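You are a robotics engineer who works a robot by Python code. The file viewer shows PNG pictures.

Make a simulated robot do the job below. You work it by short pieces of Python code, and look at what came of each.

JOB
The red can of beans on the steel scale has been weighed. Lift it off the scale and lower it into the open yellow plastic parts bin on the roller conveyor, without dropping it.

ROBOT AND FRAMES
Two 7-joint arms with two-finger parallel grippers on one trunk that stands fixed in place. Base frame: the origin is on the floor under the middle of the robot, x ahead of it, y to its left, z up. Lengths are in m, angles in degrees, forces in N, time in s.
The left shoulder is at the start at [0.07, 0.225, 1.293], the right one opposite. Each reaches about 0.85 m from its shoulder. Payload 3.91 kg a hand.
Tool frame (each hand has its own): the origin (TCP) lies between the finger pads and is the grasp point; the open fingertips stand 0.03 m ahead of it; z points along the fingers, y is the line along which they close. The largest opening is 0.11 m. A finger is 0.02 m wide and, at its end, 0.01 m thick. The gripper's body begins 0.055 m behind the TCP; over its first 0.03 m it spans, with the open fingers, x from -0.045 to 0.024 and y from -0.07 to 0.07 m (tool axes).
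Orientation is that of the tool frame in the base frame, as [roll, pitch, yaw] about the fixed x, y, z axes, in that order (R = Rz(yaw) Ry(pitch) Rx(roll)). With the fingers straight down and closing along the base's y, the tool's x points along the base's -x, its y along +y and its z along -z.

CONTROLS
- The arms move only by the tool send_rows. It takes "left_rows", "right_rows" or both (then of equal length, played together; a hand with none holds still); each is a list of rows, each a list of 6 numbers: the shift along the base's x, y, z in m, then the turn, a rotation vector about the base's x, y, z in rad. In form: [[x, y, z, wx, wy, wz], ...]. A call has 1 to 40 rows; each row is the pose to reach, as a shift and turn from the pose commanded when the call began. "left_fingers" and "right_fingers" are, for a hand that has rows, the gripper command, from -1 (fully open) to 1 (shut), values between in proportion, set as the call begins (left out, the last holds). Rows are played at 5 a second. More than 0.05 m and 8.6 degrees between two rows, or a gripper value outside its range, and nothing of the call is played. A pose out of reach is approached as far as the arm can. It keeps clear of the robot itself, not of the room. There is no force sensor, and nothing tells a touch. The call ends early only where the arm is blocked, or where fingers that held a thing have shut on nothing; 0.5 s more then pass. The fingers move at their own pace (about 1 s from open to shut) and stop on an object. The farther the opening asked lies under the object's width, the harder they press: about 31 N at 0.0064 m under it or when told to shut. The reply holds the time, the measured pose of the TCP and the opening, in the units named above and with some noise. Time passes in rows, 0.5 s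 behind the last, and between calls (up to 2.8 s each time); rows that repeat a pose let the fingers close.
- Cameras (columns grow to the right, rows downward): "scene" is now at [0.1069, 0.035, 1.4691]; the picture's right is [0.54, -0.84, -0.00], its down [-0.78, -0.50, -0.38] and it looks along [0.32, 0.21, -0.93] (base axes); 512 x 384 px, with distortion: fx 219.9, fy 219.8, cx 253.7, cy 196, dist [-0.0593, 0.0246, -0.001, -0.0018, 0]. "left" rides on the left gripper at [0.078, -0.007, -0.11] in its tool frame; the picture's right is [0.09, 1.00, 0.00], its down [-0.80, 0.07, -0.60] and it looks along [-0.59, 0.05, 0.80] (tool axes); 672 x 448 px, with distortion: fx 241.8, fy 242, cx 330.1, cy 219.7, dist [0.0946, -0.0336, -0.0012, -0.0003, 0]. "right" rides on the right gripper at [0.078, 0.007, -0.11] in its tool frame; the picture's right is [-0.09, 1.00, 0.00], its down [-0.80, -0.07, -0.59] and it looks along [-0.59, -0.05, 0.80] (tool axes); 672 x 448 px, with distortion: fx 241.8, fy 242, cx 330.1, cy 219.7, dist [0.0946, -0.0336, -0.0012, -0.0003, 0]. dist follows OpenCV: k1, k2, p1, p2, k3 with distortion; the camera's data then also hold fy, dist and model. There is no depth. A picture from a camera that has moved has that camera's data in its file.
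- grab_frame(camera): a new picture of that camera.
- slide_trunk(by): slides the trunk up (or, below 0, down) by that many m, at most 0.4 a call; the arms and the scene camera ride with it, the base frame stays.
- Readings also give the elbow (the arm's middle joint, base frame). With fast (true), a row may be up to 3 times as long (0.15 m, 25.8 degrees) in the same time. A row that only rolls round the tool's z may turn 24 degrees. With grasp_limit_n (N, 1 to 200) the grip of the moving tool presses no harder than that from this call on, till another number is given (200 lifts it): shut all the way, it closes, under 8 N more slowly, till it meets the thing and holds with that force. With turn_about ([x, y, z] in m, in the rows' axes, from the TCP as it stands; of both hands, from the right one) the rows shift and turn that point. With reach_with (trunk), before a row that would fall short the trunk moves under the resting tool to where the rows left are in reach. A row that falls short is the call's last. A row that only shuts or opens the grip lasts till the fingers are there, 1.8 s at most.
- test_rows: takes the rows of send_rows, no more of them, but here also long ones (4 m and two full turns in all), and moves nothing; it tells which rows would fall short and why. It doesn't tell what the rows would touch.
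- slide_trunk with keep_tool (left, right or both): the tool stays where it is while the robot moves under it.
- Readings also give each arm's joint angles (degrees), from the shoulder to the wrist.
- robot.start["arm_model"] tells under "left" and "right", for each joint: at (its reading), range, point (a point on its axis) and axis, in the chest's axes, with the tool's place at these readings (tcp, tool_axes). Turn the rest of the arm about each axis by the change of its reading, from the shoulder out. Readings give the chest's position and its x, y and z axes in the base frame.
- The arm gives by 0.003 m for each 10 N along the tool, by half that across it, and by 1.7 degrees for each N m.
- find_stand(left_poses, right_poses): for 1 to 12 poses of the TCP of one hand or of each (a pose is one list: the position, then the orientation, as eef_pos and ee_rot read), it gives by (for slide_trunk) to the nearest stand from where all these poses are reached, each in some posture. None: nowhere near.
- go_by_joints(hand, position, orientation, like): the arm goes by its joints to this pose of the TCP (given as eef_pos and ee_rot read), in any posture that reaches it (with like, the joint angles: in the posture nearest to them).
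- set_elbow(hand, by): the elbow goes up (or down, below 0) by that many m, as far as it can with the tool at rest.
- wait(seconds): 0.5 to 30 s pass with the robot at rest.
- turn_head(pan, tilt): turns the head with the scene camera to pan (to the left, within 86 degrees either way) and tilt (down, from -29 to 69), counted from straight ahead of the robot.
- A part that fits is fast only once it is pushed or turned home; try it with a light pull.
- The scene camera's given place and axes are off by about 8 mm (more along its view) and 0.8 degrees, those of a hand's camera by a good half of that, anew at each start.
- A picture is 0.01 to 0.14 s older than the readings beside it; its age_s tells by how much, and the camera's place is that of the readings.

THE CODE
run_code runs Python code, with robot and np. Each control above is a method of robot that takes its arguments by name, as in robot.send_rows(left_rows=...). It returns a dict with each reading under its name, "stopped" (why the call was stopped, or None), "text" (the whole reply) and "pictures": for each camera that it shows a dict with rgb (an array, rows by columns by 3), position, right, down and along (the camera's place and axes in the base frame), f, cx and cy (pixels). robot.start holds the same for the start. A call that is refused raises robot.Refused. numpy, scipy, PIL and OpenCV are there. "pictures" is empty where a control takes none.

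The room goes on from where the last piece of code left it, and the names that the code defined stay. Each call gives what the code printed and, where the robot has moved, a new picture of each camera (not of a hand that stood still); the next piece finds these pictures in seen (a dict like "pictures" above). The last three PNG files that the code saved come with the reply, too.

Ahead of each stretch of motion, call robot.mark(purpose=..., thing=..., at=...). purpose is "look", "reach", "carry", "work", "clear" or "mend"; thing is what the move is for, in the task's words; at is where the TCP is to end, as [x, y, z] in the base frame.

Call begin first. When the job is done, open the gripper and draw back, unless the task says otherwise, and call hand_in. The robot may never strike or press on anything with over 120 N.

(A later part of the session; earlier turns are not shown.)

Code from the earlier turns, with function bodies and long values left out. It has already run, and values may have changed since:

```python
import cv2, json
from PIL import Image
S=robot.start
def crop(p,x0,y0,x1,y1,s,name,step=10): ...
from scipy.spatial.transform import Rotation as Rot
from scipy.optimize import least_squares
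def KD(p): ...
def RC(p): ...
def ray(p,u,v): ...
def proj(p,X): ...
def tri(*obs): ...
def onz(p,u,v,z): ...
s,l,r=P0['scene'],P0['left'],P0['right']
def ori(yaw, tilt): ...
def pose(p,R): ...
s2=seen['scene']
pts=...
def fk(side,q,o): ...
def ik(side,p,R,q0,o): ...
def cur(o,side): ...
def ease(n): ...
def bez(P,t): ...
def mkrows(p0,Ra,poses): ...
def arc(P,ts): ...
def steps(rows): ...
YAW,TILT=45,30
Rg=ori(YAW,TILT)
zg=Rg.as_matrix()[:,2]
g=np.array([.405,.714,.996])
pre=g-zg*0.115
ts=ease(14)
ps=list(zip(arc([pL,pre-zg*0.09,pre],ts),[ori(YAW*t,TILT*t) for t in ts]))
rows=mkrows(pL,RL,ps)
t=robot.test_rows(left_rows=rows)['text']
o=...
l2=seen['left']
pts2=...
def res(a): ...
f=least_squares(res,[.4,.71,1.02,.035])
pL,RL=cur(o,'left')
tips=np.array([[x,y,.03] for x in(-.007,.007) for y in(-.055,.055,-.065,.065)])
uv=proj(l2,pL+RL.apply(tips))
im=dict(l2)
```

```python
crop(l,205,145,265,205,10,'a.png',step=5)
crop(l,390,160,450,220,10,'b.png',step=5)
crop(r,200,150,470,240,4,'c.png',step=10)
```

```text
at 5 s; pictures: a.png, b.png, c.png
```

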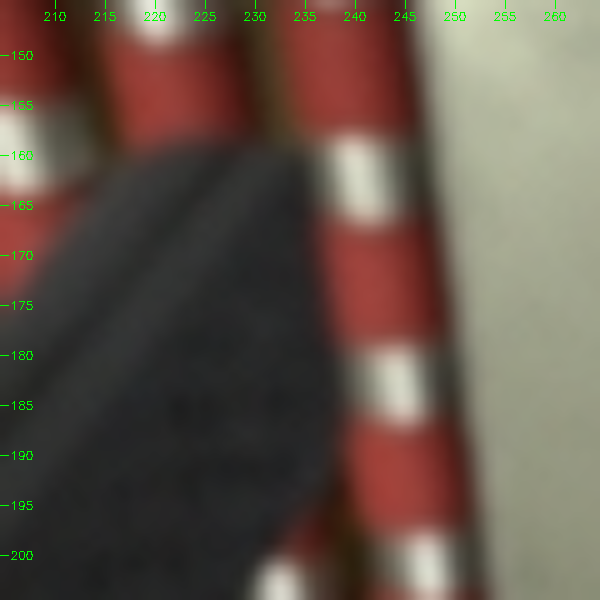

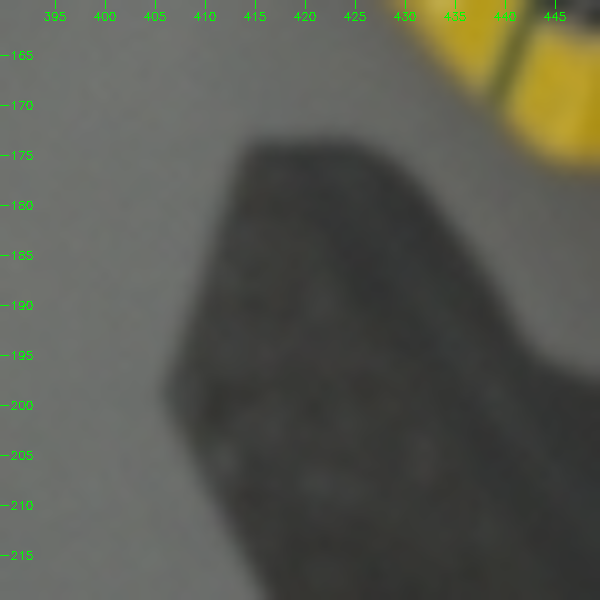

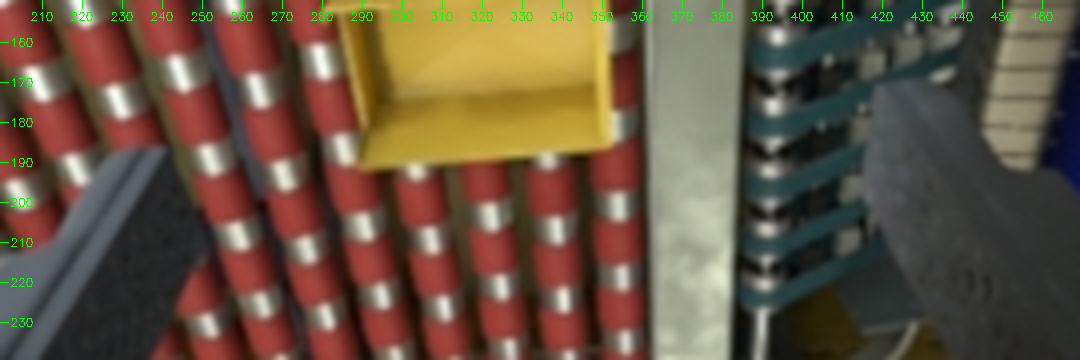

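```python
views={'s':(s,0),'s2':(s2,0),'l':(l,1),'l2':(l2,1),'r':(r,2)}
feat={
'bnp':dict(s=(313,198.7),l=(211.5,89),r=(351,145.5),s2=(337.5,337.5)),
'bfp':dict(s=(327,175),l=(220.5,137.5),r=(352.5,186.3),s2=(359,304.5)),
'bfm':dict(s=(369.5,199),l=(147.5,130),r=(289,192),s2=(413.5,345)),
'bnm':dict(s=(358,224.5),l=(129.5,80),r=(280.5,152)),
'bnpb':dict(s=(308.5,207),l=(222,83.5),r=(347,134)),
'bnmb':dict(s=(347,230),l=(152,75),r=(286.5,140)),
'sc1':dict(s=(194.5,72),l=(447,161),l2=(171,101),s2=(240.5,185)),
'sc2':dict(s=(138,44),l=(588,172),l2=(323.5,195.5),s2=(201,159)),
'sc3':dict(s=(73.5,92),l2=(501,124),s2=(141,186)),
'lid':dict(s=(117.5,61.5),s2=(182.8,171.3)),
}
names=list(feat)
def adj(p,d):
    q=dict(p);M=RC(p);q['position']=np.array(p['position'])+M@d[:3];M=M@Rot.from_rotvec(d[3:]).as_matrix()
    q['right'],q['down'],q['along']=M.T;return q
tipT=np.array([[.0095,-.055,.03],[-.0095,-.055,.03],[.0095,.055,.03],[-.0095,.055,.03]])
tipO={'l':('left',[(235,159.5),(239.5,188),(414,173.5),(405.5,199)]),'r':('right',[(241,186),(251,212),(418.5,170),(415,198)])}
def BA(a,tw):
    D=a[:18].reshape(3,6);V={k:adj(p,D[i]) for k,(p,i) in views.items()};X=a[19:].reshape(-1,3);out=[]
    out+=list(D[0]/np.r_[.005,.005,.008,[np.radians(.6)]*3])
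    for i in(1,2): out+=list(D[i]/np.r_[.003,.003,.005,[np.radians(.4)]*3])
    for n,x in zip(names,X):
        for k,uv in feat[n].items(): out+=list((proj(V[k],x)[0]-uv)/0.9)
    c=X[names.index('lid')]
    for k,pp in(('l',pts),('l2',pts2)):
        Q=np.array([onz(V[k],u,v,c[2]) for u,v in pp]);out+=list((np.hypot(Q[:,0]-c[0],Q[:,1]-c[1])-a[18])/.002)
    for k,(side,uv) in tipO.items():
        p,R=cur(S,side);out+=list(((proj(V[k],p+R.apply(tipT))-uv)/tw).ravel())
    return np.array(out)
X0=[tri(*[(views[k][0],*uv) for k,uv in feat[n].items()])[0] for n in names];X0[-1]=np.array([.405,.724,1.018])
for tw in (100,2.0):
    f=least_squares(BA,np.r_[np.zeros(18),.035,np.ravel(X0)],args=(tw,),x_scale=.01)
    D=f.x[:18].reshape(3,6);print(tw,f.cost,'\n',D[:,:3],'\n',np.degrees(D[:,3:]),'r',f.x[18])
    XF=dict(zip(names,f.x[19:].reshape(-1,3)))
    for n in names:print(n,XF[n])
    # can bottom
    c=XF['lid'];oo,dd=ray(adj(l2,D[1]),346,55)
    tt=(np.linalg.norm(c[:2]-oo[:2])-f.x[18])/np.linalg.norm(dd[:2]);print('bottom',oo+tt*dd)
```

```text
100 36.30722446153262 
 [[ 0.0048  0.0018  0.0034]
 [ 0.0016  0.0016  0.0007]
 [-0.0007 -0.0006  0.0008]] 
 [[-0.0613  0.0487 -0.8484]
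 [ 0.0613 -0.0246  0.2953]
 [ 0.0485 -0.0492 -0.2819]] r 0.037174240524505485
bnp [0.5726 0.0019 0.5051]
bfp [0.7169 0.0049 0.529 ]
bfm [ 0.7128 -0.2165  0.5426]
bnm [ 0.5728 -0.222   0.53  ]
bnpb [ 0.5733 -0.0016  0.4079]
bnmb [ 0.5712 -0.2177  0.4211]
sc1 [0.5947 0.6194 0.8955]
sc2 [0.5961 0.9084 0.8997]
sc3 [0.2865 0.9286 0.8857]
lid [0.4099 0.7377 1.0064]
bottom [0.3859 0.7092 0.9001]
2.0 39.2191910845683 
 [[ 0.005   0.0014  0.0037]
 [ 0.0019  0.0043  0.0019]
 [ 0.0009 -0.004   0.0021]] 
 [[-0.0045 -0.0675 -0.7842]
 [ 0.1959  0.1573  0.3788]
 [-0.1078 -0.0305 -0.1198]] r 0.03747166707971052
bnp [0.5738 0.0044 0.5016]
bfp [0.7188 0.0073 0.5249]
bfm [ 0.7149 -0.215   0.5377]
bnm [ 0.5741 -0.2203  0.5254]
bnpb [0.5745 0.0011 0.4043]
bnmb [ 0.5724 -0.2157  0.4166]
sc1 [0.5963 0.6222 0.8952]
sc2 [0.5985 0.9143 0.8984]
sc3 [0.2859 0.9281 0.8894]
lid [0.4115 0.7415 1.0064]
bottom [0.3872 0.713  0.8986]
at 5 s; pictures: none, as the robot has not moved
```

```python
crop(s2,325,295,425,384,9,'a.png')
del feat['bnp']['s2']
for tw in (100,2.0):
    f=least_squares(BA,np.r_[np.zeros(18),.035,np.ravel(X0)],args=(tw,),x_scale=.01)
    D=f.x[:18].reshape(3,6);print(tw,f.cost,'\n',D[:,:3],'\n',np.degrees(D[:,3:]),'r',f.x[18])
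    XF=dict(zip(names,f.x[19:].reshape(-1,3)))
    V={k:adj(p,D[i]) for k,(p,i) in views.items()}
    for n in names:print(n,XF[n],{k:np.round(proj(V[k],XF[n])[0]-uv,1).tolist() for k,uv in feat[n].items()})
    print(f.fun[-16:]*tw)
    c=XF['lid'];oo,dd=ray(adj(l2,D[1]),346,55)
    tt=(np.linalg.norm(c[:2]-oo[:2])-f.x[18])/np.linalg.norm(dd[:2]);print('bottom',oo+tt*dd)
```

```text
100 8.736931774344216 
 [[ 0.0003  0.0017 -0.0014]
 [ 0.0013  0.0022  0.0003]
 [-0.0012 -0.0002  0.0009]] 
 [[-0.1658  0.2833 -0.5395]
 [-0.0411  0.0387  0.3069]
 [-0.0035 -0.3033 -0.0544]] r 0.037325504930852946
bnp [0.5766 0.002  0.5123] {'s': [-0.2, -0.1], 'l': [-0.1, 0.2], 'r': [-0.1, -0.2]}
bfp [0.7233 0.0006 0.5159] {'s': [-0.1, 0.4], 'l': [-0.1, 0.0], 'r': [-0.4, -0.0], 's2': [-0.3, -0.7]}
bfm [ 0.7198 -0.226   0.5264] {'s': [0.5, -0.3], 'l': [0.0, 0.1], 'r': [0.4, -0.4], 's2': [0.0, 0.2]}
bnm [ 0.5768 -0.2287  0.5185] {'s': [-0.1, -0.2], 'l': [0.1, -0.2], 'r': [-0.2, 0.1]}
bnpb [ 0.5775 -0.0048  0.3966] {'s': [-0.2, 0.3], 'l': [-0.0, -0.1], 'r': [0.1, 0.4]}
bnmb [ 0.5755 -0.2247  0.4072] {'s': [0.2, -0.2], 'l': [0.2, -0.2], 'r': [-0.1, 0.1]}
sc1 [0.596  0.6201 0.8958] {'s': [-1.1, -0.0], 'l': [-0.0, 0.6], 'l2': [-0.1, 0.0], 's2': [-0.1, 1.3]}
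sc2 [0.5977 0.9104 0.8999] {'s': [-0.3, -0.5], 'l': [-0.2, -0.3], 'l2': [0.3, 0.1], 's2': [0.7, -0.0]}
sc3 [0.2865 0.9259 0.8894] {'s': [0.9, -0.1], 'l2': [0.3, 0.5], 's2': [0.0, 0.9]}
lid [0.4106 0.7385 1.007 ] {'s': [0.1, -0.6], 's2': [0.1, 0.1]}
[ 2.8529  3.474   2.8038  2.3521  0.6237  3.1655  0.7292  3.0323  5.9869
 -5.8934  4.3834 -6.8426  4.4521 -4.5803  3.7296 -5.4215]
bottom [0.3865 0.7099 0.9003]
2.0 11.550405378581877 
 [[ 0.0003  0.0014 -0.0003]
 [ 0.0018  0.0041  0.0019]
 [ 0.0016 -0.0041  0.0021]] 
 [[-0.1287  0.1601 -0.4796]
 [ 0.0969  0.1906  0.3912]
 [-0.1444 -0.3101  0.0371]] r 0.03755778463882021
bnp [0.5769 0.0049 0.5096] {'s': [-0.3, -0.1], 'l': [-0.1, 0.1], 'r': [-0.1, -0.0]}
bfp [0.7238 0.0035 0.5129] {'s': [-0.3, 0.4], 'l': [-0.1, 0.0], 'r': [-0.4, 0.0], 's2': [-0.2, -0.6]}
bfm [ 0.7204 -0.2235  0.5227] {'s': [0.4, -0.3], 'l': [0.0, 0.1], 'r': [0.4, -0.3], 's2': [0.1, 0.3]}
bnm [ 0.5771 -0.2262  0.5148] {'s': [-0.2, -0.2], 'l': [0.1, -0.2], 'r': [-0.3, 0.2]}
bnpb [ 0.5777 -0.0018  0.3939] {'s': [-0.2, 0.3], 'l': [-0.0, -0.1], 'r': [0.0, 0.3]}
bnmb [ 0.5757 -0.222   0.4037] {'s': [0.1, -0.2], 'l': [0.2, -0.2], 'r': [-0.1, 0.1]}
sc1 [0.5971 0.6227 0.8949] {'s': [-1.1, -0.0], 'l': [-0.0, 0.5], 'l2': [-0.1, 0.1], 's2': [0.1, 1.3]}
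sc2 [0.5996 0.9156 0.8981] {'s': [-0.3, -0.4], 'l': [-0.3, -0.3], 'l2': [0.4, 0.2], 's2': [0.9, -0.0]}
sc3 [0.2859 0.9261 0.8917] {'s': [0.7, -0.1], 'l2': [0.3, 0.4], 's2': [0.2, 0.9]}
lid [0.4118 0.742  1.0063] {'s': [0.0, -0.7], 's2': [0.3, -0.0]}
[ 0.0712  0.4001  0.2614 -0.1454 -0.2542  0.2644 -0.158   0.5896  0.8065
 -0.4923 -0.3249 -1.6705  0.43    0.7782  0.0275 -0.3362]
bottom [0.3874 0.7134 0.8984]
at 5 s; pictures: a.png
```

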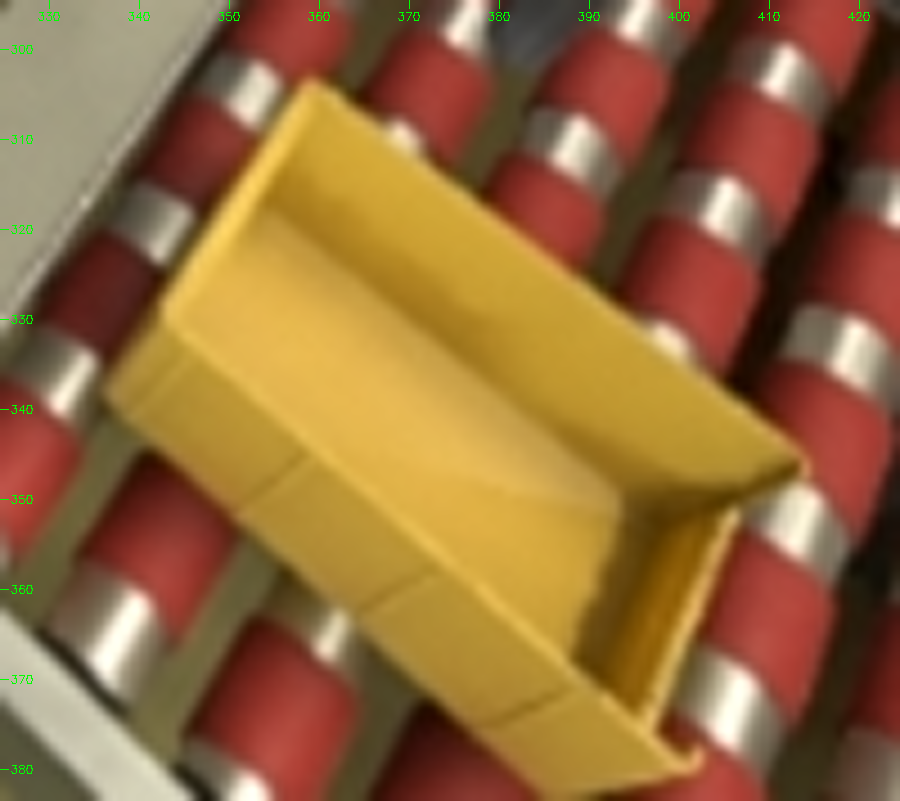

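```python
feat['bnp']['s2']=(342.5,330);feat['bnpb']['s2']=(336,338.5);feat['bnm']['s2']=(402,380)
g=np.array([.411,.740,.978]);pL,RL=cur(o,'left')
ts=ease(8)
ps=[(p,Rg) for p in arc([pL,g-zg*0.085,g-zg*0.05,g],ts)]
rows=mkrows(pre,Rg,ps);print(steps(rows))
t=robot.test_rows(left_rows=rows)['text'];print(t)
if 'every row' in t:
    robot.mark(purpose='reach',thing='red can of beans',at=list(map(float,g)))
    o=robot.send_rows(left_rows=rows);print(o['text'])
```

```text
(np.float64(0.02662359758126759), np.float64(0.0))
every row is in reach
clock: 8.0
left_eef_pos: [0.3986, 0.741, 1.0331]
left_ee_rot: [172.7, 32.2, -136.9]
left_grip_width: 0.1098
left_joint angles: [26.1, 102.0, -47.0, 80.4, -47.4, -8.6, 121.7]
left_elbow: [0.0602, 0.5245, 1.3435]
right_eef_pos: [0.3728, -0.0427, 1.1795]
right_ee_rot: [-179.8, -0.1, 180.0]
right_grip_width: 0.1101
right_joint angles: [143.1, 20.0, -115.8, 118.3, -60.8, 40.9, -172.4]
right_elbow: [0.2517, -0.3086, 1.5221]
left joints allow a turn about the tool's z of: [350.0, -50.0]
trunk travel left (down, up): [-0.79, 0.15]
chest position: [0.0033, 0.0013, 1.2934]
chest axes: [[1.0, -0.0001, -0.002], [0.0001, 1.0, -0.0014], [0.002, 0.0014, 1.0]]
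head pan, tilt: [45.1, 41.9]
stopped in row 8 (left hand): the arm was blocked; the commanded pose is now the measured one
at 8 s; pictures: scene, left
```

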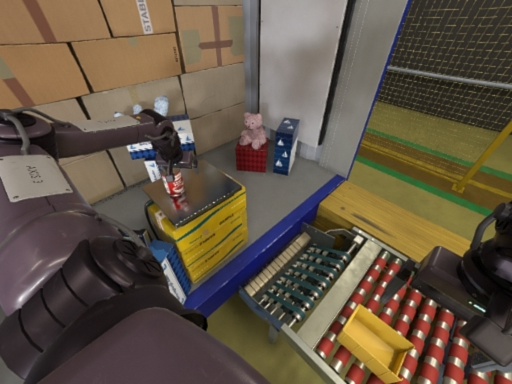

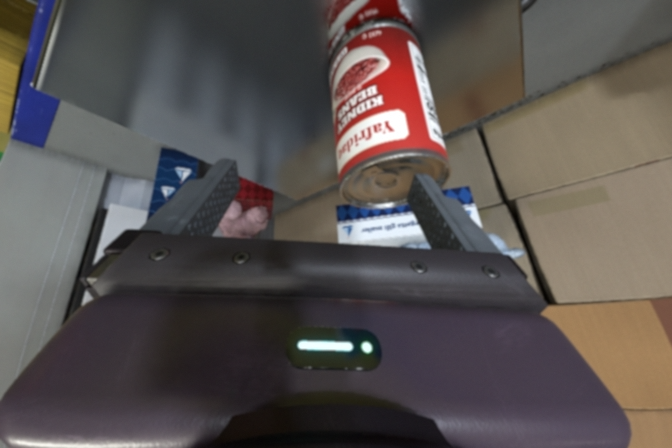

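```python
s3,l3=seen['scene'],seen['left']
f=least_squares(BA,f.x,args=(2.0,),x_scale=.01);D=f.x[:18].reshape(3,6);XF=dict(zip(names,f.x[19:].reshape(-1,3)));print(f.cost,XF,f.x[18])
crop(s3,130,130,260,240,8,'a.png')
crop(l3,300,0,480,230,4,'b.png')
pL,RL=cur(o,'left');print('tips',pL+RL.apply(tipT))
L3=adj(l3,D[1]);print(onz(L3,393,180,1.006))
```

```text
12.558648854985613 {'bnp': array([0.5773, 0.0041, 0.5082]), 'bfp': array([0.7241, 0.0032, 0.5113]), 'bfm': array([ 0.7206, -0.2241,  0.521 ]), 'bnm': array([ 0.5779, -0.2278,  0.5132]), 'bnpb': array([ 0.5777, -0.0015,  0.3945]), 'bnmb': array([ 0.5759, -0.2228,  0.4019]), 'sc1': array([0.5972, 0.6228, 0.8948]), 'sc2': array([0.5998, 0.9157, 0.8981]), 'sc3': array([0.286 , 0.9242, 0.8932]), 'lid': array([0.4119, 0.7421, 1.0063])} 0.037573929481980406
tips [[0.4417 0.7118 0.9969]
 [0.4534 0.7228 1.0071]
 [0.3617 0.7864 1.0088]
 [0.3734 0.7974 1.0189]]
[0.3755 0.7866 1.006 ]
at 8 s; pictures: a.png, b.png
```

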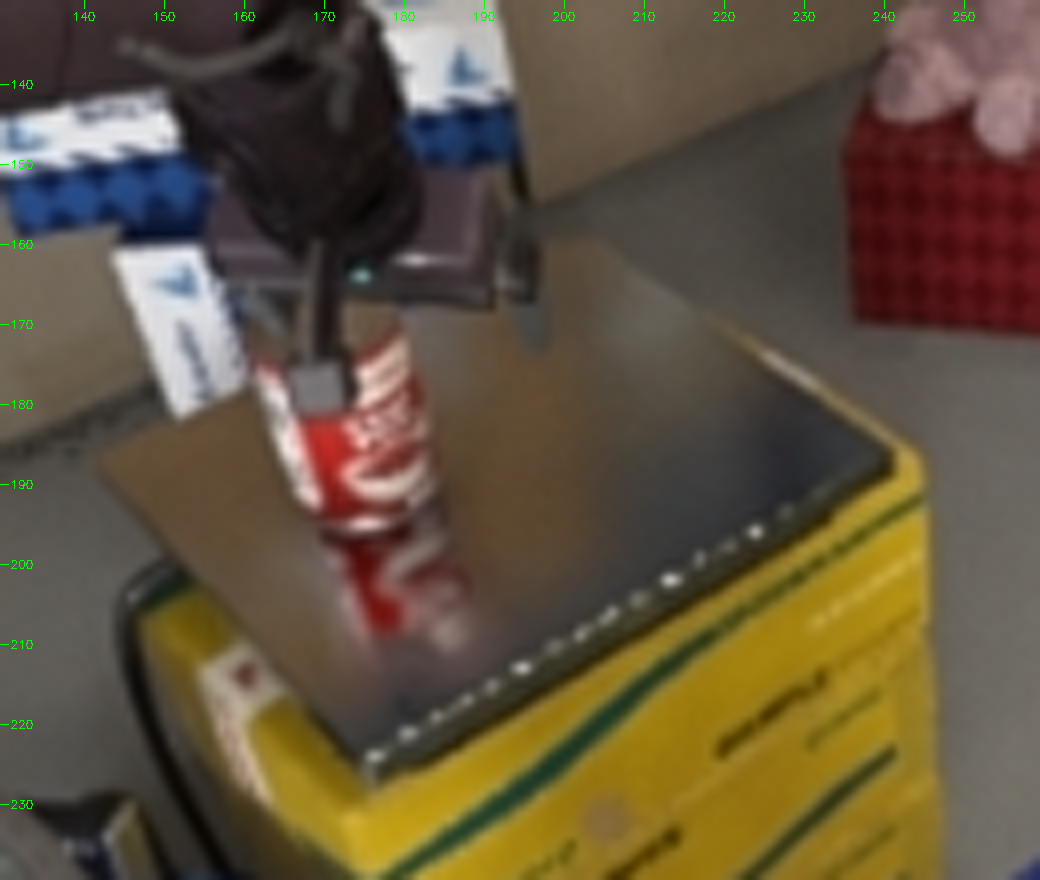

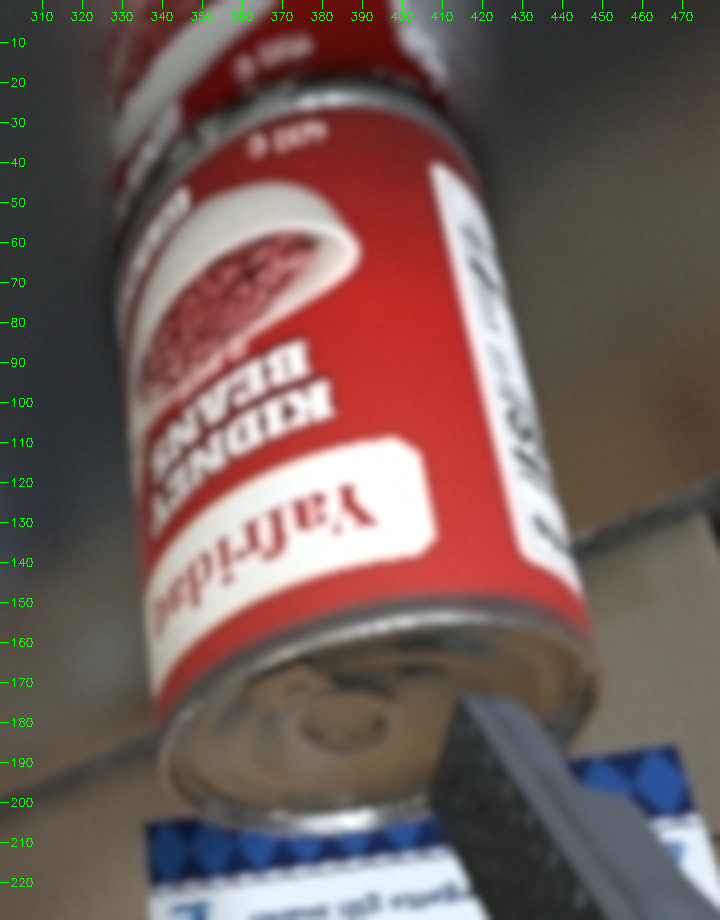

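```python
pts3=np.array([(157,765),(175,725),(240,665),(330,628),(420,613),(510,615),(575,640),(600,680),(580,740),(420,822),(330,836),(240,830),(180,805)])/4+[300-.5,-.5]
def circ(p,pp,z):
    Q=np.array([onz(p,u,v,z) for u,v in pp])
    ff=least_squares(lambda a:np.hypot(Q[:,0]-a[0],Q[:,1]-a[1])-a[2],[*Q[:,:2].mean(0),.04]);return ff.x,np.abs(ff.fun).max()
for z in(1.004,1.006,1.008,1.01):print(z,circ(L3,pts3,z))
c=circ(L3,pts3,1.007)[0]
g=np.array([c[0],c[1],.979]);pre=g-zg*0.09
ts=ease(7)
dR=(Rg*RL.inv()).as_rotvec()
ps=list(zip(arc([pL,pL+[0,0,.035],pre+[0,0,.008],pre],ts),[Rot.from_rotvec(dR*t)*RL for t in ts]))
print([round(float((p+R.apply(tipT[2]))[2]),4) for p,R in ps])
rows=mkrows(pL,RL,ps);print(steps(rows),g,pre)
t=robot.test_rows(left_rows=rows)['text'];print(t)
if 'every row' in t:
    robot.mark(purpose='mend',thing='red can of beans',at=list(map(float,pre)))
    o=robot.send_rows(left_rows=rows);print(o['text'])
```

```text
1.004 (array([0.3816, 0.7983, 0.0388]), np.float64(0.0014857245097724542))
1.006 (array([0.3802, 0.7946, 0.0379]), np.float64(0.0014494366401004988))
1.008 (array([0.3788, 0.7909, 0.0369]), np.float64(0.0014131487705520904))
1.01 (array([0.3773, 0.7871, 0.036 ]), np.float64(0.0013768609010081506))
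[1.0124, 1.0211, 1.0294, 1.033, 1.0325, 1.0294, 1.0262]
(np.float64(0.015269668323370213), np.float64(1.4652695075906341)) [0.3795 0.7927 0.979 ] [0.3477 0.7609 1.0569]
every row is in reach
clock: 9.7
left_eef_pos: [0.3452, 0.7623, 1.0595]
left_ee_rot: [-178.9, 29.6, -134.4]
left_grip_width: 0.1098
left_joint angles: [31.8, 112.5, -60.0, 81.7, -39.0, 8.7, 122.6]
left_elbow: [0.0253, 0.5094, 1.3842]
right_eef_pos: [0.3733, -0.0423, 1.1794]
right_ee_rot: [-179.8, -0.1, 180.0]
right_grip_width: 0.1101
right_joint angles: [143.2, 20.3, -115.8, 118.5, -60.8, 40.8, -172.5]
right_elbow: [0.2495, -0.3122, 1.5178]
left joints allow a turn about the tool's z of: [360.0, -60.0]
trunk travel left (down, up): [-0.79, 0.15]
chest position: [0.0034, 0.0021, 1.2942]
chest axes: [[1.0, 0.0, -0.0026], [0.0, 1.0, -0.0026], [0.0026, 0.0026, 1.0]]
head pan, tilt: [45.1, 41.9]
at 10 s; pictures: scene, left
```

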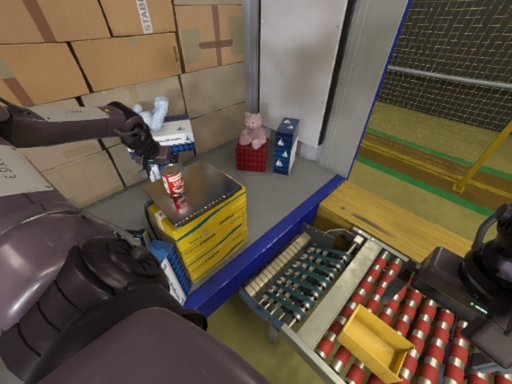

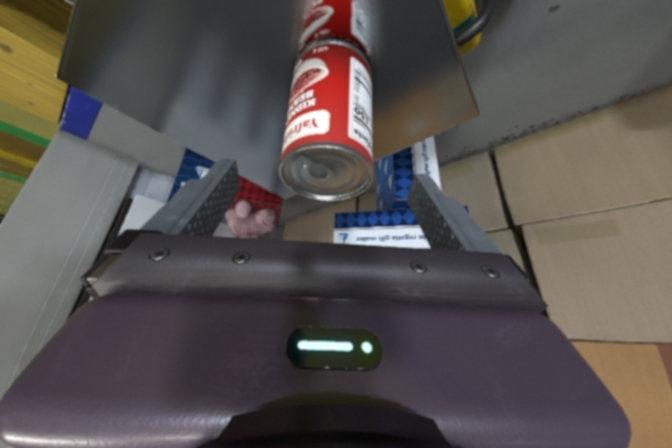

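```python
s4,l4=seen['scene'],seen['left']
L4=adj(l4,D[1])
def overlay(p,curves,box,sc,name):
    x0,y0,x1,y1=box
    crop(p,x0,y0,x1,y1,sc,name);im=np.array(Image.open(name))
    for C in curves:
        for u,v in proj(p,C): cv2.circle(im,(int((u-x0+.5)*sc),int((v-y0+.5)*sc)),2,(0,255,255),-1)
    Image.fromarray(im).save(name)
th=np.linspace(0,2*np.pi,36,endpoint=False)
def ring(c,z,rr=.0375): return np.c_[c[0]+rr*np.cos(th),c[1]+rr*np.sin(th),np.full(36,z)]
overlay(L4,[ring(c,1.007),ring(c,.898)],(255,20,400,215),5,'a.png')
q=robot.grab_frame(camera='left');l5=q['pictures']['left']
overlay(adj(l5,D[1]),[ring(c,1.007),ring(c,.898)],(255,20,400,215),5,'b.png')
print(q['text'])
```

```text
taken
at 10 s; pictures: a.png, b.png
```

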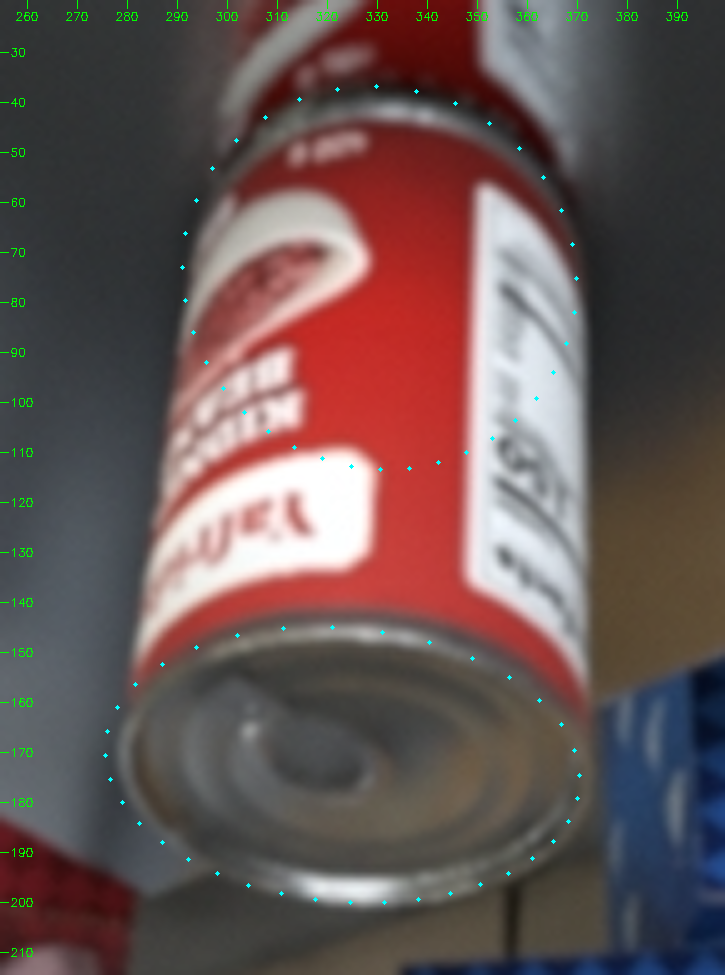

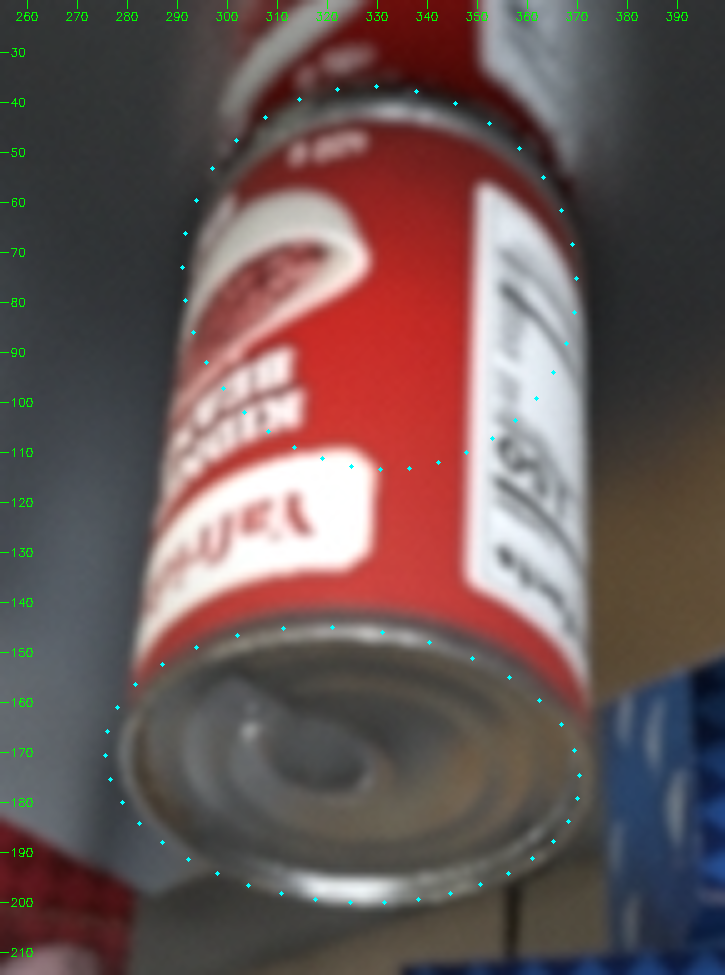

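```python
g=np.array([.3783,.794,.979]);pL,RL=cur(o,'left')
ts=ease(7);dR=(Rg*RL.inv()).as_rotvec()
ps=list(zip(arc([pL,g-zg*.04,g],ts),[Rot.from_rotvec(dR*min(1,2*t))*RL for t in ts]))
rows=mkrows(pL,RL,ps);print(steps(rows))
t=robot.test_rows(left_rows=rows)['text'];print(t)
if 'every row' in t:
    robot.mark(purpose='reach',thing='red can of beans',at=list(map(float,g)))
    o=robot.send_rows(left_rows=rows);print(o['text'])
    overlay(adj(o['pictures']['left'],D[1]) if 'left' in o['pictures'] else adj(robot.grab_frame(camera='left')['pictures']['left'],D[1]),[ring(g,1.007),ring(g,.898)],(200,20,460,300),3,'a.png')
```

```text
(np.float64(0.019715112932790487), np.float64(0.40486332623597526))
every row is in reach
clock: 11.5
left_eef_pos: [0.3809, 0.792, 0.9761]
left_ee_rot: [-179.9, 29.8, -134.9]
left_grip_width: 0.1098
left_joint angles: [27.6, 95.2, -55.3, 63.2, -38.2, 5.5, 113.5]
left_elbow: [0.0747, 0.5244, 1.3086]
right_eef_pos: [0.3731, -0.0425, 1.1794]
right_ee_rot: [-179.8, -0.1, 180.0]
right_grip_width: 0.1101
right_joint angles: [143.2, 20.4, -115.8, 118.7, -60.8, 40.8, -172.4]
right_elbow: [0.2465, -0.3116, 1.5164]
left joints allow a turn about the tool's z of: [360.0, -60.0]
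trunk travel left (down, up): [-0.79, 0.15]
chest position: [0.0038, 0.0022, 1.2942]
chest axes: [[1.0, 0.0, -0.0028], [0.0, 1.0, -0.0026], [0.0028, 0.0026, 1.0]]
head pan, tilt: [45.1, 41.9]
at 12 s; pictures: scene, left, a.png
```

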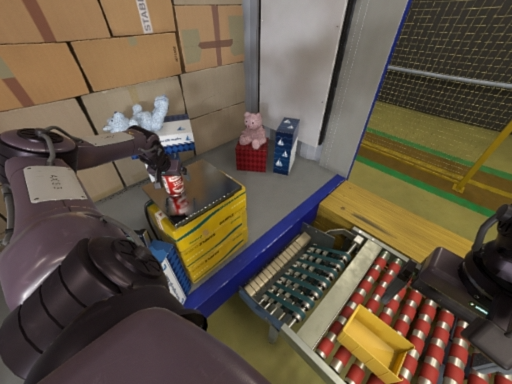

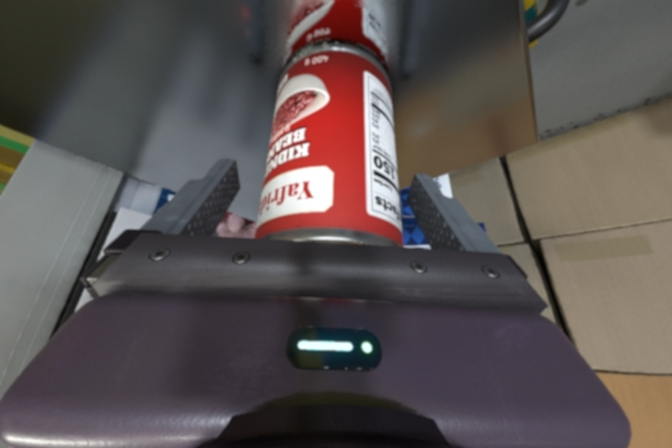

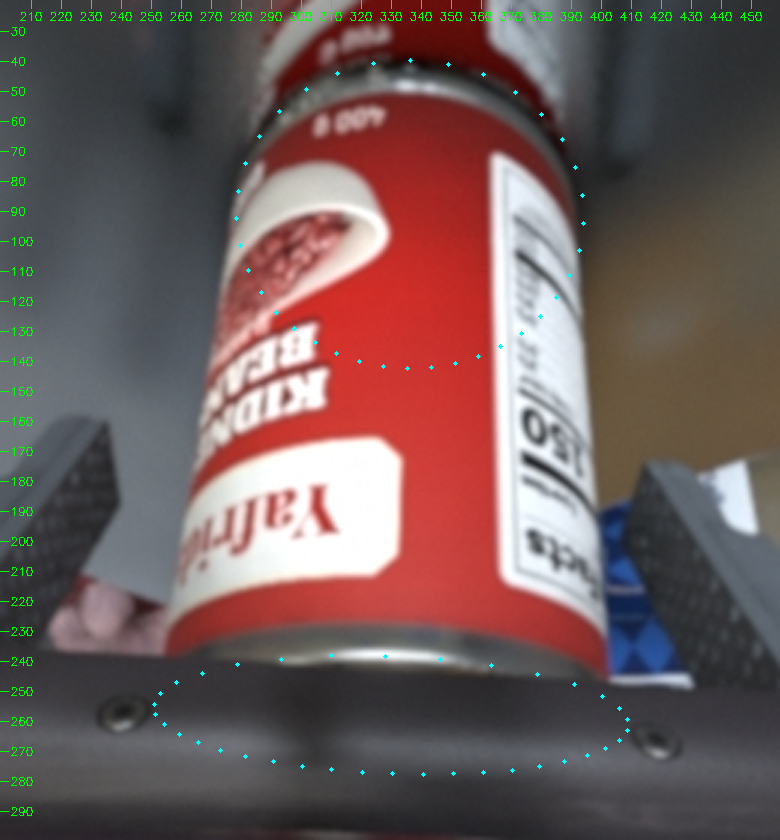

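```python
o=robot.send_rows(left_rows=[[-.0012,.003,0,0,0,0]],left_fingers=1);print(o['text'])
```

```text
clock: 12.7
left_eef_pos: [0.3795, 0.7947, 0.9771]
left_ee_rot: [-179.8, 30.0, -135.1]
left_grip_width: 0.0744
left_joint angles: [27.5, 95.0, -55.3, 62.3, -38.0, 5.9, 113.0]
left_elbow: [0.0755, 0.522, 1.306]
right_eef_pos: [0.3733, -0.0427, 1.1793]
right_ee_rot: [-179.8, -0.1, 180.0]
right_grip_width: 0.1101
right_joint angles: [143.2, 20.3, -115.8, 118.6, -60.8, 40.8, -172.4]
right_elbow: [0.2488, -0.3139, 1.5186]
left joints allow a turn about the tool's z of: [360.0, -60.0]
trunk travel left (down, up): [-0.79, 0.15]
chest position: [0.0038, 0.0017, 1.2942]
chest axes: [[1.0, -0.0001, -0.0029], [0.0001, 1.0, -0.0022], [0.0029, 0.0022, 1.0]]
head pan, tilt: [45.1, 41.9]
at 13 s; pictures: scene, left
```

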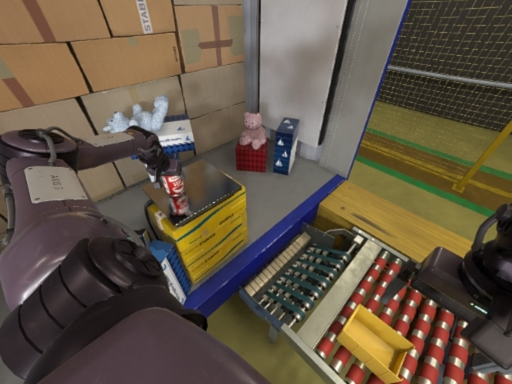

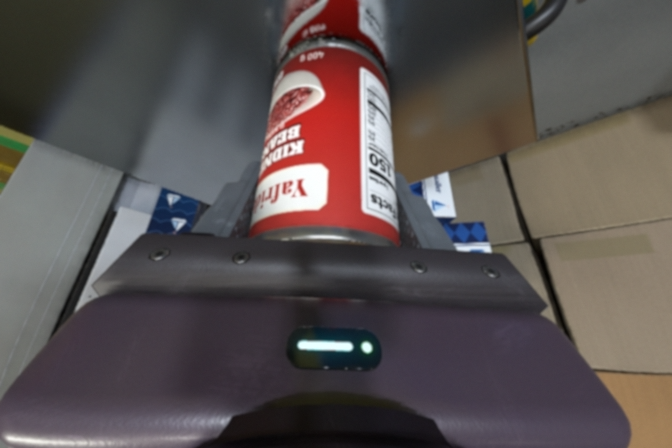

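```python
lg=seen['left'];og=o
for yaw in (0,-10,-20):
    print(yaw,robot.find_stand(left_poses=[pose([0.652,-0.105,0.475],ori(yaw,30)),pose([0.652,-0.105,0.63],ori(yaw,30))])['text'])
pL,RL=cur(o,'left')
up=pL+[0.005,-0.02,.07]
rows=mkrows(pL,RL,[(p,RL) for p in arc([pL,pL+[0,0,.05],up],ease(5))])
t=robot.test_rows(left_rows=rows)['text'];print(t)
if 'every row' in t:
    robot.mark(purpose='carry',thing='red can of beans',at=[0.651,-0.105,0.481])
    o=robot.send_rows(left_rows=rows);print(o['text'])
```

```text
0 by: None
-10 by: -0.6
-20 by: -0.6
every row is in reach
clock: 14.1
left_eef_pos: [0.3845, 0.7759, 1.0455]
left_ee_rot: [-179.9, 30.0, -134.9]
left_grip_width: 0.0744
left_joint angles: [30.9, 102.5, -51.0, 71.4, -46.5, 4.4, 115.4]
left_elbow: [0.0537, 0.521, 1.3447]
right_eef_pos: [0.3741, -0.0408, 1.1784]
right_ee_rot: [-179.8, -0.1, 180.0]
right_grip_width: 0.1101
right_joint angles: [143.2, 20.4, -115.8, 118.7, -60.8, 40.8, -172.4]
right_elbow: [0.2505, -0.3144, 1.5201]
left joints allow a turn about the tool's z of: [360.0, -60.0]
trunk travel left (down, up): [-0.79, 0.15]
chest position: [0.0043, 0.0042, 1.2931]
chest axes: [[1.0, 0.0, -0.0031], [0.0, 1.0, -0.0031], [0.0031, 0.0031, 1.0]]
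head pan, tilt: [45.1, 41.9]
at 14 s; pictures: scene, left
```

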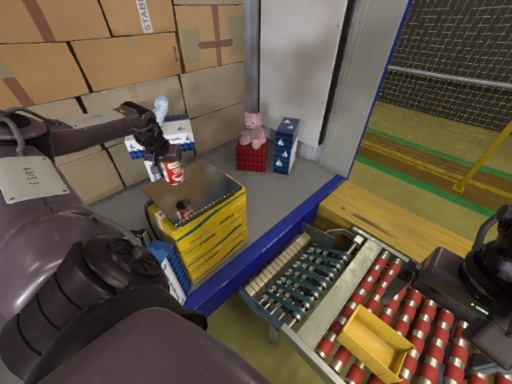

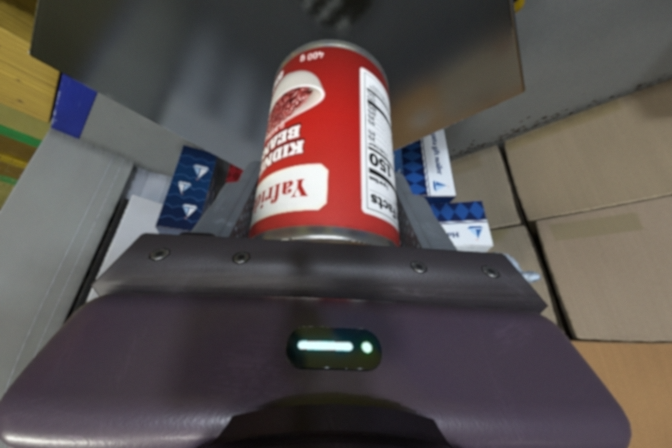

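```python
def trap(n,k=4):
    v=np.array([min(1,(i+.7)/k,(n-i-.3)/k) for i in range(n)]);return np.cumsum(v)/v.sum()
pL,RL=cur(o,'left');pR,RR=cur(o,'right')
ts=trap(26);YP=-15
hov=np.array([.651,-.095,1.10])
psL=list(zip(arc([pL,[.43,.68,1.11],[.60,.30,1.11],hov],ts),[Rot.from_euler('z',(YP-YAW)*t,degrees=True)*RL for t in ts]))
tr=np.r_[ease(14),np.ones(12)]
psR=[(pR+(np.array([.33,-.34,1.20])-pR)*t,RR) for t in tr]
rowsL,rowsR=mkrows(pL,RL,psL),mkrows(pR,RR,psR);print(steps(rowsL),steps(rowsR))
print(robot.test_rows(left_rows=rowsL,right_rows=rowsR)['text'])
for d in([.012,0,-.02],[0,-.02,-.03],[0,0,-.05]):
    print(d,robot.test_rows(left_rows=rowsL+[list(np.array(rowsL[-1])+np.r_[d,0,0,0])],right_rows=rowsR+[rowsR[-1]])['text'])
q=np.array(o['left_joint angles'])
for p,R in psL: q,e=ik('left',p,R,q,o)
print(q,e,fk('left',q,o)[2])
q=np.array(o['right_joint angles'])
for p,R in psR: q,e=ik('right',p,R,q,o)
print(q,e,fk('right',q,o)[2])
```

```text
(np.float64(0.04111275943049627), np.float64(2.6785714285714457)) (np.float64(0.032265033638704345), np.float64(0.0))
right hand would fall short: row 6, 7, 8, 9, 10, 11, 12, 13, 14, 15, 16, 17, 18, 19, 20, 21, 22, 23, 24, 25, 26 (row 6: joint 1, 3, 7 at its end (1 is at the shoulder); short by 0.033 m and 0.0 degrees; another posture of the arm reaches the last pose; with reach_with the robot looks for a place from which the rows are in reach)
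[0.012, 0, -0.02] right hand would fall short: row 6, 7, 8, 9, 10, 11, 12, 13, 14, 15, 16, 17, 18, 19, 20, 21, 22, 23, 24, 25, 26, 27 (row 6: joint 1, 3, 7 at its end (1 is at the shoulder); short by 0.033 m and 0.0 degrees; another posture of the arm reaches the last pose; with reach_with the robot looks for a place from which the rows are in reach)
[0, -0.02, -0.03] right hand would fall short: row 6, 7, 8, 9, 10, 11, 12, 13, 14, 15, 16, 17, 18, 19, 20, 21, 22, 23, 24, 25, 26, 27 (row 6: joint 1, 3, 7 at its end (1 is at the shoulder); short by 0.033 m and 0.0 degrees; another posture of the arm reaches the last pose; with reach_with the robot looks for a place from which the rows are in reach)
[0, 0, -0.05] right hand would fall short: row 6, 7, 8, 9, 10, 11, 12, 13, 14, 15, 16, 17, 18, 19, 20, 21, 22, 23, 24, 25, 26, 27 (row 6: joint 1, 3, 7 at its end (1 is at the shoulder); short by 0.033 m and 0.0 degrees; another posture of the arm reaches the last pose; with reach_with the robot looks for a place from which the rows are in reach)
[ 91.6127  -5.7617 -83.4017  49.3261 -71.8191 -21.5887 125.107 ] 0.0010036523340451098 [[ 0.0696  0.1578  1.293 ]
 [ 0.0696  0.2278  1.2929]
 [ 0.159   0.2188  1.2955]
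 [ 0.3658  0.1779  1.3038]
 [ 0.5448 -0.043   1.3328]
 [ 0.5593 -0.0703  1.2645]
 [ 0.5859 -0.0774  1.2169]]
[ 170.       45.6015 -143.4243  144.      -78.7841   27.5242 -172.    ] 113.78391315432584 [[ 0.0696 -0.1522  1.2937]
 [ 0.0696 -0.2222  1.2938]
 [ 0.0806 -0.2864  1.3559]
 [ 0.1233 -0.4278  1.5065]
 [ 0.2557 -0.195   1.4067]
 [ 0.2975 -0.2245  1.3519]
 [ 0.3052 -0.2416  1.3002]]
at 14 s; pictures: scene
```

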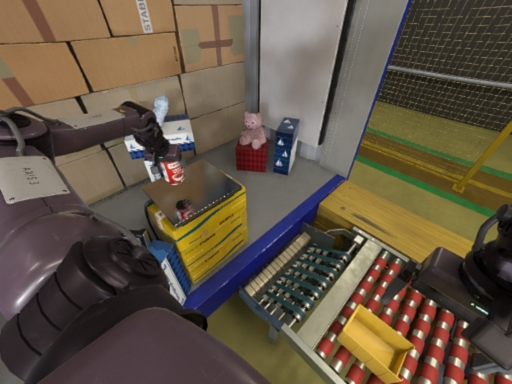

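```python
for tgt in([.37,-.28,1.18],[.37,-.28,1.13],[.42,-.32,1.15],[.33,-.22,1.12]):
  for yw in(-40,0,40):
    psR=[(pR+(np.array(tgt)-pR)*t,Rot.from_euler('z',yw*t,degrees=True)*RR) for t in tr]
    q=np.array(o['right_joint angles'])
    for p,R in psR[:14]: q,e=ik('right',p,R,q,o)
    print(tgt,yw,robot.test_rows(left_rows=rowsL,right_rows=mkrows(pR,RR,psR))['text'][:60],np.round(q),round(e,1))
```

```text
[0.37, -0.28, 1.18] -40 right hand would fall short: row 14, 15, 16, 17, 20, 21, 22, [ 165.   53. -147.  127.  -77.   35. -172.] 4.1
[0.37, -0.28, 1.18] 0 right hand would fall short: row 6, 7, 8, 9, 10, 11, 12, 13, [ 170.   35. -147.  140.  -61.   30. -172.] 84.7
[0.37, -0.28, 1.18] 40 right hand would fall short: row 5, 6, 7, 8, 9, 10, 11, 12,  [ 170.    1. -147.  144.  -41.   21. -172.] 159.2
[0.37, -0.28, 1.13] -40 every row is in reach [ 156.   58. -146.  128.  -75.   27. -172.] 0.0
[0.37, -0.28, 1.13] 0 right hand would fall short: row 6, 7, 8, 9, 10, 11, 12, 13, [ 160.   36. -147.  140.  -62.   21. -172.] 78.5
[0.37, -0.28, 1.13] 40 right hand would fall short: row 5, 6, 7, 8, 9, 10, 11, 12,  [ 170.  -11. -147.  144.  -31.   20. -172.] 146.8
[0.42, -0.32, 1.15] -40 right hand would fall short: row 9, 10, 11, 12, 13, 14, 15,  [ 154.   52. -147.  119.  -75.   26. -172.] 26.9
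[0.42, -0.32, 1.15] 0 right hand would fall short: row 5, 6, 7, 8, 9, 10, 11, 12,  [ 157.   37. -147.  133.  -67.   16. -172.] 109.9
[0.42, -0.32, 1.15] 40 right hand would fall short: row 4, 5, 6, 7, 8, 9, 10, 11, 1 [ 157.    6. -147.  144.  -57.    2. -172.] 177.9
[0.33, -0.22, 1.12] -40 every row is in reach [ 151.   54. -135.  139.  -71.   27. -155.] 0.0
[0.33, -0.22, 1.12] 0 right hand would fall short: row 8, 9, 10, 11, 12, 13, 14, 1 [ 164.   32. -147.  144.  -50.   28. -172.] 38.9
[0.33, -0.22, 1.12] 40 right hand would fall short: row 5, 6, 7, 8, 9, 10, 11, 12,  [ 170.   -8. -147.  144.  -22.   25. -172.] 110.6
at 14 s; pictures: scene
```

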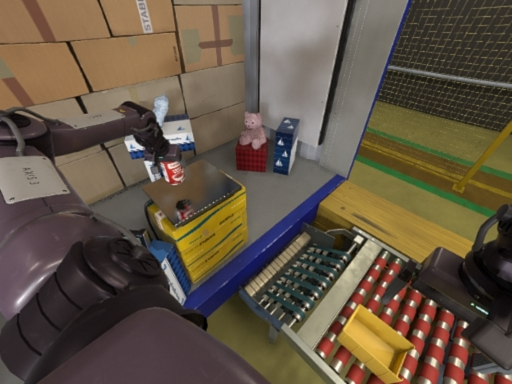

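```python
psR=[(pR+(np.array([.35,-.22,1.175])-pR)*t,Rot.from_euler('z',-40*t,degrees=True)*RR) for t in tr]
rowsR=mkrows(pR,RR,psR)
t=robot.test_rows(left_rows=rowsL,right_rows=rowsR)['text'];print(t)
if 'every row' in t:
    robot.mark(purpose='carry',thing='red can of beans',at=[0.651,-0.095,0.481])
    o=robot.send_rows(left_rows=rowsL,right_rows=rowsR);print(o['text'])
    if not o['stopped']:
        robot.mark(purpose='look',thing='yellow plastic parts bin',at=o['left_eef_pos'])
        o=robot.turn_head(pan=-12,tilt=45);print(o['stopped'])
```

```text
every row is in reach
clock: 20.4
left_eef_pos: [0.6501, -0.0956, 1.0994]
left_ee_rot: [-179.4, 30.3, 165.2]
left_grip_width: 0.0744
left_joint angles: [98.0, -3.7, -95.4, 56.2, -67.5, -11.3, 134.2]
left_elbow: [0.3659, 0.1859, 1.3326]
right_eef_pos: [0.3485, -0.2222, 1.1761]
right_ee_rot: [179.9, -0.3, 140.1]
right_grip_width: 0.1101
right_joint angles: [155.5, 52.8, -129.8, 133.7, -77.6, 36.7, -158.6]
right_elbow: [0.161, -0.4546, 1.4646]
left joints allow a turn about the tool's z of: [190.0, -120.0]
right joints allow a turn about the tool's z of: [330.0, -10.0]
trunk travel left (down, up): [-0.79, 0.15]
chest position: [0.0061, -0.0017, 1.2947]
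chest axes: [[1.0, 0.0, -0.0046], [0.0, 1.0, 0.0015], [0.0046, -0.0015, 1.0]]
head pan, tilt: [45.1, 41.9]
None
at 22 s; pictures: scene, right, left
```

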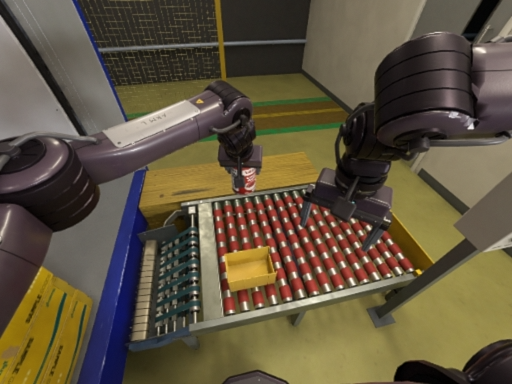

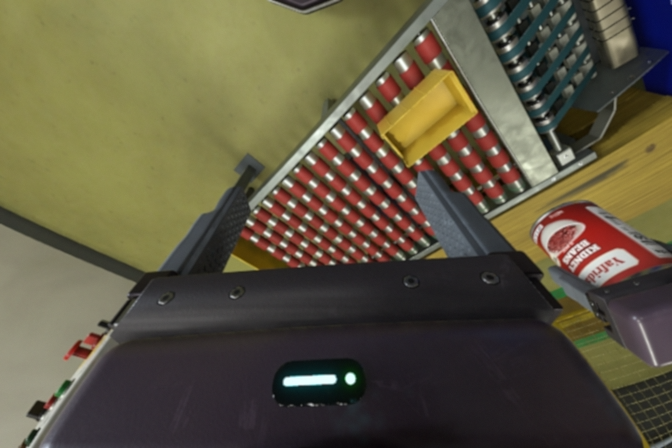

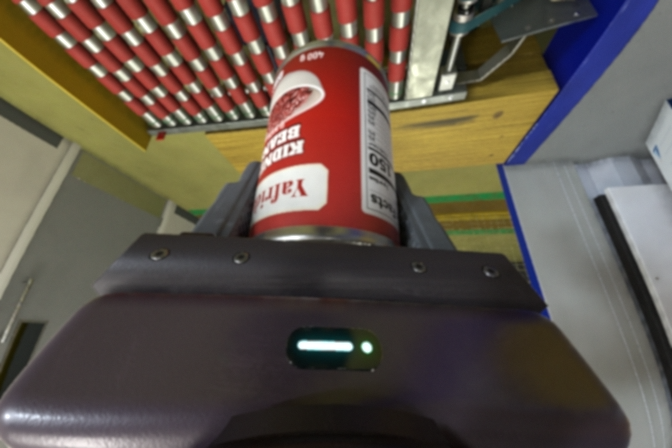

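```python
s5,r5,l5=seen['scene'],seen['right'],seen['left']
S5,R5=adj(s5,D[0]),adj(r5,D[2])
print('foot',tri((S5,381,315),(R5,249,166),(adj(r,D[2]),135,78)))
for z in(.8,.9,1.0,1.1):print(z,onz(S5,475,247,z),onz(S5,454,222,z),onz(R5,68,350,z))
rim=np.array([XF[k] for k in('bnp','bfp','bfm','bnm','bnpb','bnmb')])
overlay(S5,[rim],(205,230,295,305),9,'a.png')
overlay(R5,[rim],(365,55,490,180),7,'b.png')
pL,RL=cur(o,'left')
overlay(R5,[ring(pL,pL[2]-.078),ring(pL,pL[2]+.03)],(515,180,672,330),6,'c.png')
```

```text
foot (array([ 0.3707, -0.8622,  0.0776]), array([0.0076, 0.0096, 0.0115]))
0.8 [ 0.3818 -0.9326  0.8   ] [ 0.4988 -0.9548  0.8   ] [ 0.2778 -1.5481  0.8   ]
0.9 [ 0.3475 -0.8018  0.9   ] [ 0.4477 -0.8209  0.9   ] [ 0.2808 -1.2623  0.9   ]
1.0 [ 0.3131 -0.6711  1.    ] [ 0.3967 -0.687   1.    ] [ 0.2838 -0.9765  1.    ]
1.1 [ 0.2788 -0.5404  1.1   ] [ 0.3456 -0.5531  1.1   ] [ 0.2867 -0.6907  1.1   ]
at 22 s; pictures: a.png, b.png, c.png
```

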